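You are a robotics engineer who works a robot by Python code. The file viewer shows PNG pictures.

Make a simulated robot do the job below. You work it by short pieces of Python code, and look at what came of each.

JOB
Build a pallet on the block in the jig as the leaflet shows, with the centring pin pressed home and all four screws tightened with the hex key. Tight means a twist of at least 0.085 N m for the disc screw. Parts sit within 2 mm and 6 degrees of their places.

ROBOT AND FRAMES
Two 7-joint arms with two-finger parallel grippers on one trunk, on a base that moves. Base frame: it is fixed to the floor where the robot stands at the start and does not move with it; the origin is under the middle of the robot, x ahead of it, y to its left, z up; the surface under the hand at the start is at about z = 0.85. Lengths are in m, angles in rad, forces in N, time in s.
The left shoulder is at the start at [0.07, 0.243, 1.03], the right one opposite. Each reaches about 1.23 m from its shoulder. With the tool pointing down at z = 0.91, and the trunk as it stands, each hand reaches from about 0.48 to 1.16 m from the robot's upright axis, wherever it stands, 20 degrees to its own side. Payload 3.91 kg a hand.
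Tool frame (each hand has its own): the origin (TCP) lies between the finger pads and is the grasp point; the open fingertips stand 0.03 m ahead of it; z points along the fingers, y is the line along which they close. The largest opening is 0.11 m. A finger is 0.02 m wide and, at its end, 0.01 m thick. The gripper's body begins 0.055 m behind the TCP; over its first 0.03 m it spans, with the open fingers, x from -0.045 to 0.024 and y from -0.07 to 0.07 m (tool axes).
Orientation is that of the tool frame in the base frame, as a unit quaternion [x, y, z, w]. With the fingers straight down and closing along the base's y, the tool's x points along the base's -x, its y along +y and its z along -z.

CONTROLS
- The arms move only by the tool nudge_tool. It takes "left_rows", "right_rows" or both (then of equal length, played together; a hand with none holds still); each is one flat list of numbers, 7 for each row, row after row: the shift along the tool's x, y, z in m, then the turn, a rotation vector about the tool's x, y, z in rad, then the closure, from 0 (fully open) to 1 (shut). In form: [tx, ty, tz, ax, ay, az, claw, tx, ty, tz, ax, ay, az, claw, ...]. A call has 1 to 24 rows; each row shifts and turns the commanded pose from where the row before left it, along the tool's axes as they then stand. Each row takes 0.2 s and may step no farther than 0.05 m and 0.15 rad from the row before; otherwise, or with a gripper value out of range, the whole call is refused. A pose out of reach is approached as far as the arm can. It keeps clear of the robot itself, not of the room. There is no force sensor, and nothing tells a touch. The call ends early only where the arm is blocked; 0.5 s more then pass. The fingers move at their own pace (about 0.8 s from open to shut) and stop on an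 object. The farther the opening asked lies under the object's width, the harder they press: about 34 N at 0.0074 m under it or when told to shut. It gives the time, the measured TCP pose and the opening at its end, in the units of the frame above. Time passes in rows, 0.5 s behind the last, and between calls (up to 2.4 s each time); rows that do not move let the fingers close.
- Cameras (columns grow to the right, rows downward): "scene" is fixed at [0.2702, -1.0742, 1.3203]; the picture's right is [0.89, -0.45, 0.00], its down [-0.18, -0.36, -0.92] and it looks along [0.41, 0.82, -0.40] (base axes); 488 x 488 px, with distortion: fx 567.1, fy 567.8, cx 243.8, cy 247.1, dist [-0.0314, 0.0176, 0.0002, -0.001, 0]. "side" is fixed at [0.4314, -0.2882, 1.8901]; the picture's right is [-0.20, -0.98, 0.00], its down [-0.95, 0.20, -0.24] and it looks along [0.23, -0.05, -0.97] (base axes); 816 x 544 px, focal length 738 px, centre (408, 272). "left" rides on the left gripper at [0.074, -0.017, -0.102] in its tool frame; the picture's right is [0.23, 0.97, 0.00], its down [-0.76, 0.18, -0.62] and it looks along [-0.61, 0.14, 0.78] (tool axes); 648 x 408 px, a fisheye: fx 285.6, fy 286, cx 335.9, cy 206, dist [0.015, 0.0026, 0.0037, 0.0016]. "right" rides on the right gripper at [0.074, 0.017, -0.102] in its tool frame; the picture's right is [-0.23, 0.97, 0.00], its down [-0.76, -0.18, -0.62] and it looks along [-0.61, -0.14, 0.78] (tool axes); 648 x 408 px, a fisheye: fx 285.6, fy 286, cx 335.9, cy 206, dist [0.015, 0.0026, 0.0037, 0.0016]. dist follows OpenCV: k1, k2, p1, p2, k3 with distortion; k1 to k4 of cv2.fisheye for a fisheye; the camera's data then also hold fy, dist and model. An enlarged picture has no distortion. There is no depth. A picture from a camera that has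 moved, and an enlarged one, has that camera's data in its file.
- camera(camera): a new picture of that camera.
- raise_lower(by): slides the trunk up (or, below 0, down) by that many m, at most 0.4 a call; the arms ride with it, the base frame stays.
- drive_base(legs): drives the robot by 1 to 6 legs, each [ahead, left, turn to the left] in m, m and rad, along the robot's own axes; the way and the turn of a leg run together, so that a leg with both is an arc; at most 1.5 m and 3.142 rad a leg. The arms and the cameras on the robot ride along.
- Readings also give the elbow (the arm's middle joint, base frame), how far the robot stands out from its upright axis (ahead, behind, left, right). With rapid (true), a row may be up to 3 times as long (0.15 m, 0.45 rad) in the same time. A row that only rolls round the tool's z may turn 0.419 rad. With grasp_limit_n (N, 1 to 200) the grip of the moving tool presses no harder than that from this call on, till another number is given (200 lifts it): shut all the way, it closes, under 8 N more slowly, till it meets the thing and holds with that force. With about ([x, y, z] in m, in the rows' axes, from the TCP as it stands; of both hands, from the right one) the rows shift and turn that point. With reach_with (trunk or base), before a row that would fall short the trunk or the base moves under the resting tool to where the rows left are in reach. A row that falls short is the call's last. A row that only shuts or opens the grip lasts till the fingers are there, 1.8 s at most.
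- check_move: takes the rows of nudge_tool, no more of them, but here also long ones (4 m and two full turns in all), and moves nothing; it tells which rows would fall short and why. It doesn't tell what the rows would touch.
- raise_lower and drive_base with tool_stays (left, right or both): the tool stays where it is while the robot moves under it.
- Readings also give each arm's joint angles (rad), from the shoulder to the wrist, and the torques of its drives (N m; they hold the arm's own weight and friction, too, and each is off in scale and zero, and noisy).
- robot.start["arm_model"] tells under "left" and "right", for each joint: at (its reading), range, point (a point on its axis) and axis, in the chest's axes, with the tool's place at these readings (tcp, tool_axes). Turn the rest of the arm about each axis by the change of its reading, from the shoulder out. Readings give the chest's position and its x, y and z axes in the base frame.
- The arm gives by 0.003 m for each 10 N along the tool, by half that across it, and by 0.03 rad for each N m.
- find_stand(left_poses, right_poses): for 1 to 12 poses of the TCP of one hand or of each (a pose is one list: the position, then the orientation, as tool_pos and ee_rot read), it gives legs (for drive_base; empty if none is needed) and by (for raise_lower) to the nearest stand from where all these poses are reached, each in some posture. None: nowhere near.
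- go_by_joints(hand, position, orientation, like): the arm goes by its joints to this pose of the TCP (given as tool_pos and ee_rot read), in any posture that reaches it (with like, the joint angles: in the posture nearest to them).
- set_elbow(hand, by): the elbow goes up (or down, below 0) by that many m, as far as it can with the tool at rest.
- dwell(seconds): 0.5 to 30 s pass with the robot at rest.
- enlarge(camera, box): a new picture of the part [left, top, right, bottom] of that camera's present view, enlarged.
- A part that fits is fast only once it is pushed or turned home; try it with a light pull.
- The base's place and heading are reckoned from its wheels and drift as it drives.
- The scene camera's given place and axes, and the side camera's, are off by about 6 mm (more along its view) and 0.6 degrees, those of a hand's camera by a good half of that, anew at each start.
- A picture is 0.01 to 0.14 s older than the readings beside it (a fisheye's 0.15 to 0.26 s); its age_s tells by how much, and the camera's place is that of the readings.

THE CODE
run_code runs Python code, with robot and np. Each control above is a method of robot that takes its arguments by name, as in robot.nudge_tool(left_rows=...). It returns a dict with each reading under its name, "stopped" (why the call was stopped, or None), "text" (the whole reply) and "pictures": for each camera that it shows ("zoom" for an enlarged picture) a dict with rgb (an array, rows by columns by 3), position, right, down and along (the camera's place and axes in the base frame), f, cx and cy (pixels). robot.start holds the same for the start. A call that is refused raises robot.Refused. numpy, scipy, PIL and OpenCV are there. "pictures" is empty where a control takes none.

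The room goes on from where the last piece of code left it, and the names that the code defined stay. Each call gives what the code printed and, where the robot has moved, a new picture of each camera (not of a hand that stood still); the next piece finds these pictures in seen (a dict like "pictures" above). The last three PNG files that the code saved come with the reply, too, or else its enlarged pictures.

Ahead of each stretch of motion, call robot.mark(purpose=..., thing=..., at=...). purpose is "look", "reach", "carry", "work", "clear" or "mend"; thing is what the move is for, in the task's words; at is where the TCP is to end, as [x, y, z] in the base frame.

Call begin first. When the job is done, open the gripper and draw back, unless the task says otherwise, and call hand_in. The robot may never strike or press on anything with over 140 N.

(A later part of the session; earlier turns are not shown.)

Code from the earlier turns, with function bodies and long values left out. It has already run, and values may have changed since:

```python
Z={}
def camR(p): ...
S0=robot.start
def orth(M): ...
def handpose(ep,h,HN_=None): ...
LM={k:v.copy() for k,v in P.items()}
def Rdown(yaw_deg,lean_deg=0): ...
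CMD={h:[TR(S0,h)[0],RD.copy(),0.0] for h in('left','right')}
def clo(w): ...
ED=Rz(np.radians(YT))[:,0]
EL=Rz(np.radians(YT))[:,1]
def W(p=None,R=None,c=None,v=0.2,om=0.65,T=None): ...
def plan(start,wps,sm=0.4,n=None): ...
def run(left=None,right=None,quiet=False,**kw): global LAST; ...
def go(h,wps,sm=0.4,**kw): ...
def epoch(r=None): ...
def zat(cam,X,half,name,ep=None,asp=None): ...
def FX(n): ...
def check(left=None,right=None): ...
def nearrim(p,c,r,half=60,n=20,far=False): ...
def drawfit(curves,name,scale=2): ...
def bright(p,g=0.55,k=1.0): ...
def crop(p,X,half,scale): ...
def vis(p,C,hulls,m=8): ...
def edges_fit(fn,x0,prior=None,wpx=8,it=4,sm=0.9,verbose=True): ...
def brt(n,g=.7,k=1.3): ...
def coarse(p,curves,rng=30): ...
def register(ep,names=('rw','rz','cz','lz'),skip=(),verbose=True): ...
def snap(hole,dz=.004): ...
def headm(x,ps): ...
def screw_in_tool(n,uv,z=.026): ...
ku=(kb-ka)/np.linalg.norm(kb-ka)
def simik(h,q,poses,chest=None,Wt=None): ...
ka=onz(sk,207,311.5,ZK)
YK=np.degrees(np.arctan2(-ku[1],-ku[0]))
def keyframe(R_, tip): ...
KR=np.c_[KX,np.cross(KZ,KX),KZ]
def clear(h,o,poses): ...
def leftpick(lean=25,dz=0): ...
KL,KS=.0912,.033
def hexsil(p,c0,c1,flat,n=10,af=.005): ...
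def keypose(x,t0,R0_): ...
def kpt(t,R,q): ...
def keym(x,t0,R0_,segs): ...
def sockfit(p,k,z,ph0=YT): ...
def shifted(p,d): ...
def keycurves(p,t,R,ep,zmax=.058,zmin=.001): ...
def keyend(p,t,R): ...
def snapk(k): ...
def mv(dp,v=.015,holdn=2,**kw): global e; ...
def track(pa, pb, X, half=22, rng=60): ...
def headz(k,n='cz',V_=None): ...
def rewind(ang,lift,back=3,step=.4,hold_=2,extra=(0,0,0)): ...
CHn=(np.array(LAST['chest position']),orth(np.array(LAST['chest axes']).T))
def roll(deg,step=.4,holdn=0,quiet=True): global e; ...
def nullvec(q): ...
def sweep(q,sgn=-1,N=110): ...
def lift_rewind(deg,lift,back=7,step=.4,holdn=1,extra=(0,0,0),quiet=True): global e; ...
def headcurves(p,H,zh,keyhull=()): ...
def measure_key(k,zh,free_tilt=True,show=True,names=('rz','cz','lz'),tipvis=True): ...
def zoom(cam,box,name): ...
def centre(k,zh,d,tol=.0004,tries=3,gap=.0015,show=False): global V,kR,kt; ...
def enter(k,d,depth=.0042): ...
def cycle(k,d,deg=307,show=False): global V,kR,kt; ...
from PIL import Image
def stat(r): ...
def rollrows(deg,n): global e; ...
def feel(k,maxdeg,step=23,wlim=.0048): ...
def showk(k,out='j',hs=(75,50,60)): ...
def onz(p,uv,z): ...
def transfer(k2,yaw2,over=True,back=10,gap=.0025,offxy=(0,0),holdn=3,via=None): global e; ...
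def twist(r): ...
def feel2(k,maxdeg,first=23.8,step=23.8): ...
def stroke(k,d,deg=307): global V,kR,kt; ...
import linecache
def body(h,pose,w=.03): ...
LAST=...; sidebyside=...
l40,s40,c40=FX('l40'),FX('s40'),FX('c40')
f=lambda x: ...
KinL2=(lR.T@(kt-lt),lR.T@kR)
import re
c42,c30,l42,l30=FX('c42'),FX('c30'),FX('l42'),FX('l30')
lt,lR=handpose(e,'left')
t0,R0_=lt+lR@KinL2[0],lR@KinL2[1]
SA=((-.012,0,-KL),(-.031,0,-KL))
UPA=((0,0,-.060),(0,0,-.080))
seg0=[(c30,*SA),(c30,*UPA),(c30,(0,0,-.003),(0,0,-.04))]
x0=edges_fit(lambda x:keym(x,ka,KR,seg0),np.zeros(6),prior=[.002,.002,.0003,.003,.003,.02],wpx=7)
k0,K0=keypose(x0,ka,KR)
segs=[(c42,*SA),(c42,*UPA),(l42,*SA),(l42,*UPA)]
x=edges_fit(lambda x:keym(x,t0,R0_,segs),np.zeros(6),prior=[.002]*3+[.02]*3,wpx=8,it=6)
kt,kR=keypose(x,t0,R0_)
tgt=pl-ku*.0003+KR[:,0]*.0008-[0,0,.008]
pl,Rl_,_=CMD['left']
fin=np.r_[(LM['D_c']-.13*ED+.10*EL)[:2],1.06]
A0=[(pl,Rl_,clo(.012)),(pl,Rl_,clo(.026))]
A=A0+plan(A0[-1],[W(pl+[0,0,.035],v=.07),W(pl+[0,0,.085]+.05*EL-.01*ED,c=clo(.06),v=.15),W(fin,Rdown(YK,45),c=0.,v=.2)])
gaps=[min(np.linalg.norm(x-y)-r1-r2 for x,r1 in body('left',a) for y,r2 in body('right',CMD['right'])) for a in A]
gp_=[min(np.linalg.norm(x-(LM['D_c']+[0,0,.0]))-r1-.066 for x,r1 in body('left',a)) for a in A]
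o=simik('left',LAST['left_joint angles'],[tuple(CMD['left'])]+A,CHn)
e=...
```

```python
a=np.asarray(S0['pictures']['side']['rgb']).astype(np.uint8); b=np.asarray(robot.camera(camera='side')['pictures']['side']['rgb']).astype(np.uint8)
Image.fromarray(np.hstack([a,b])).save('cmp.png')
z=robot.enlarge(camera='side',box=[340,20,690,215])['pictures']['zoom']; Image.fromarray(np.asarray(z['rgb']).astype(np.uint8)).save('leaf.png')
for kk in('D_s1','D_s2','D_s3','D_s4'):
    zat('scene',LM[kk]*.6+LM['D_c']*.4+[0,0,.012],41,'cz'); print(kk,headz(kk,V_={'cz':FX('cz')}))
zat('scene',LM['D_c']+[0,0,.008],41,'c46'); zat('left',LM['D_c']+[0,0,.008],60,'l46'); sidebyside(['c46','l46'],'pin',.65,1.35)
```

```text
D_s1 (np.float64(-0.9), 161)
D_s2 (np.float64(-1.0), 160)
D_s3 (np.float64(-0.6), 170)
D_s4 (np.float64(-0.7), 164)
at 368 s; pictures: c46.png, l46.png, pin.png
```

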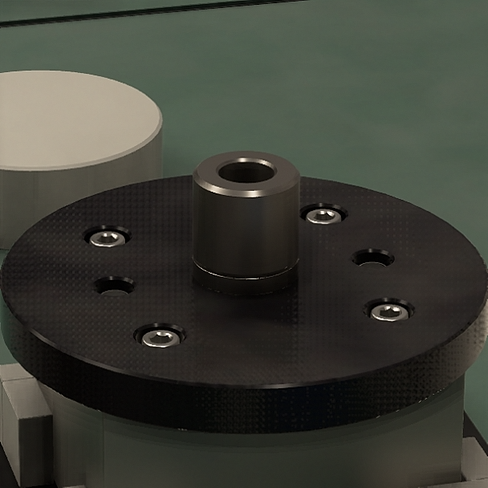

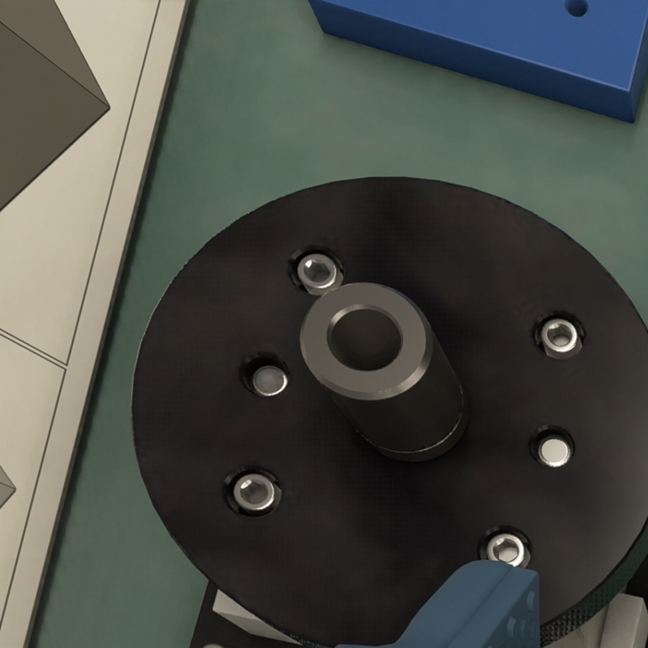

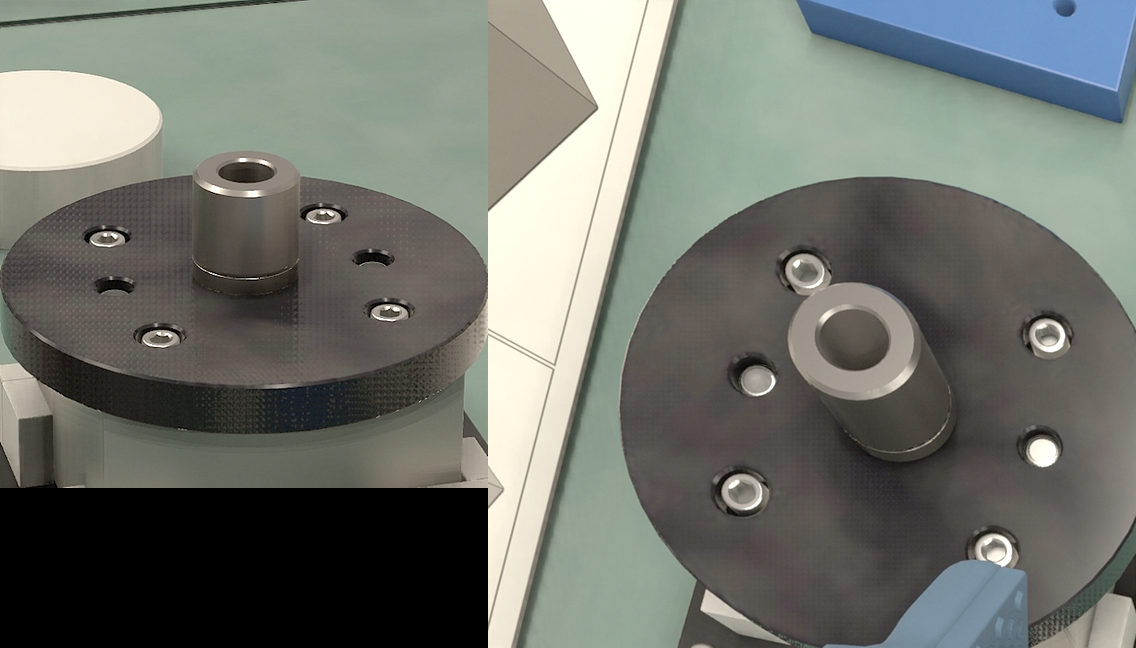

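View /workdir/runs/start0/cmp.png

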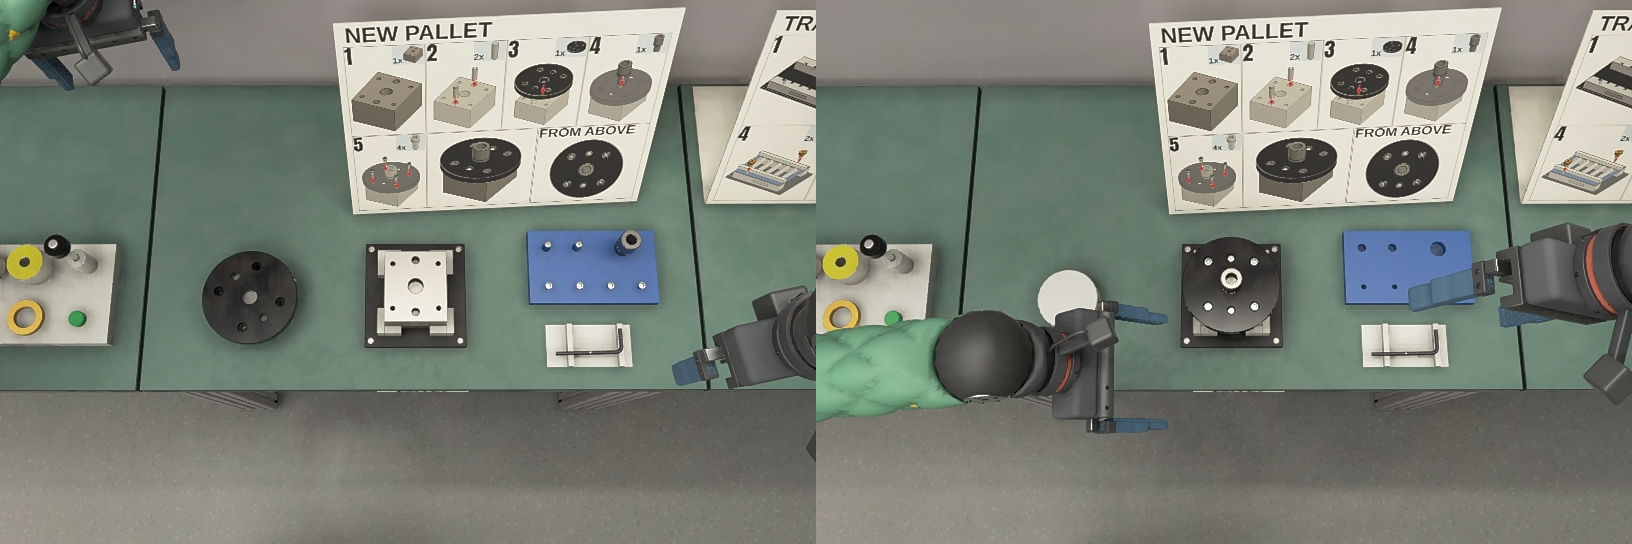

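View /workdir/runs/start0/leaf.png

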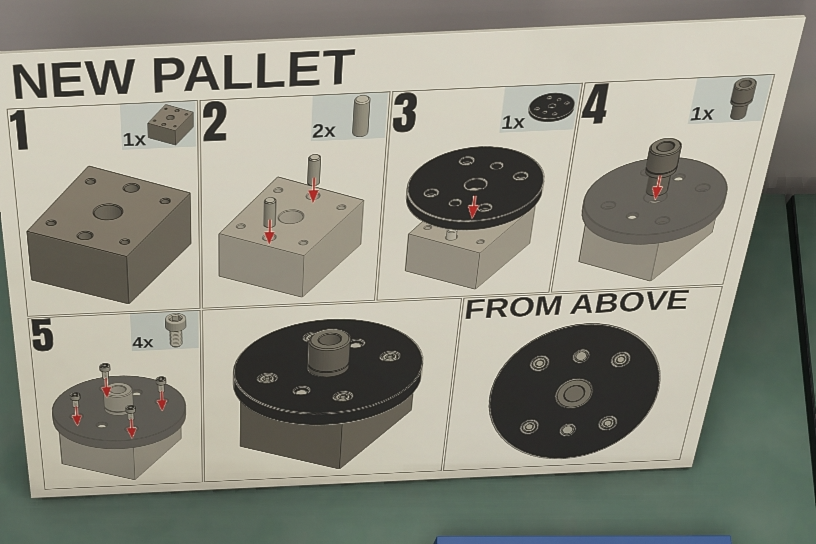

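```python
c46=FX('c46'); C0=LM['D_c']; q=bright(crop(c46,C0+[0,0,.013],100,3),.6,1.4)
cs=[(q,nearrim(q,C0+[0,0,z],.0125,90,9)[1][3:6]) for z in(0,.004,.028)]
drawfit(cs,'pa',1)
ims=[]
for n in('c_tray','c_tray2'):
    p=Z[n]; ims.append(np.asarray(bright(p,.7,1.25)['rgb']).astype(np.uint8))
h=max(i.shape[0] for i in ims); Image.fromarray(np.hstack([np.pad(i,((0,h-i.shape[0]),(0,0),(0,0))) for i in ims])).save('pb.png')
ims=[np.asarray(bright(Z[n],.7,1.25)['rgb']).astype(np.uint8) for n in('c13','c14','c15','c16')]
h=max(i.shape[0] for i in ims); Image.fromarray(np.hstack([np.pad(i,((0,h-i.shape[0]),(0,0),(0,0))) for i in ims])).save('pc.png')
```

```text
at 368 s; pictures: pa.png, pb.png, pc.png
```

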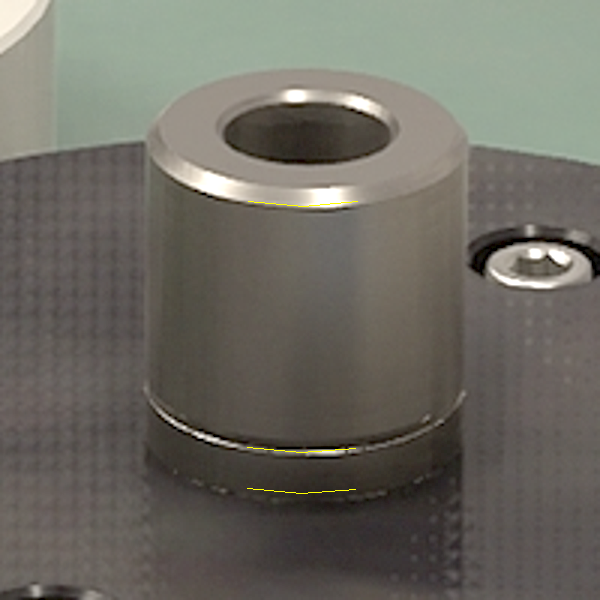

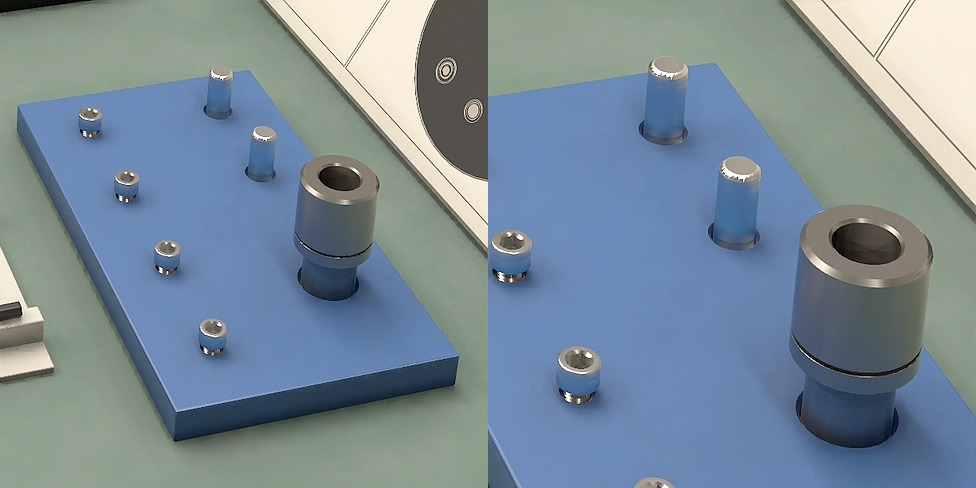

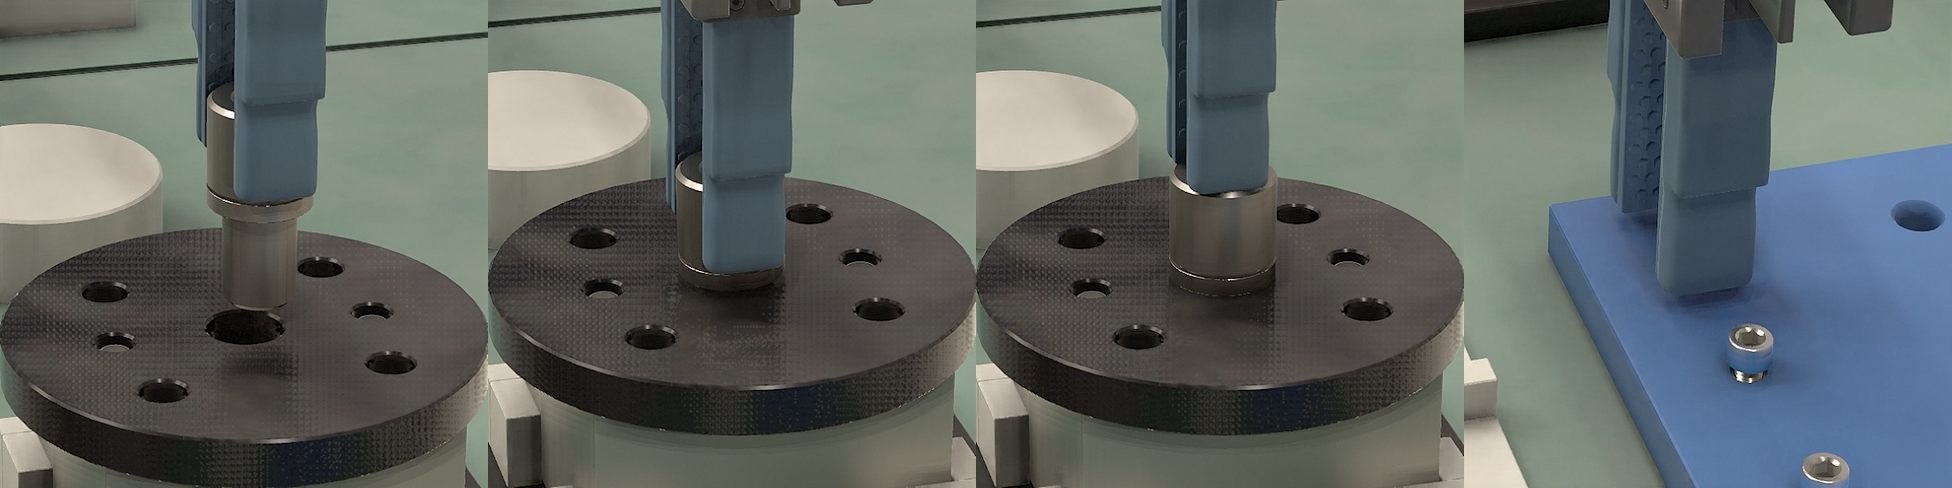

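Request:
hand_in()

```text
Handed in.
```

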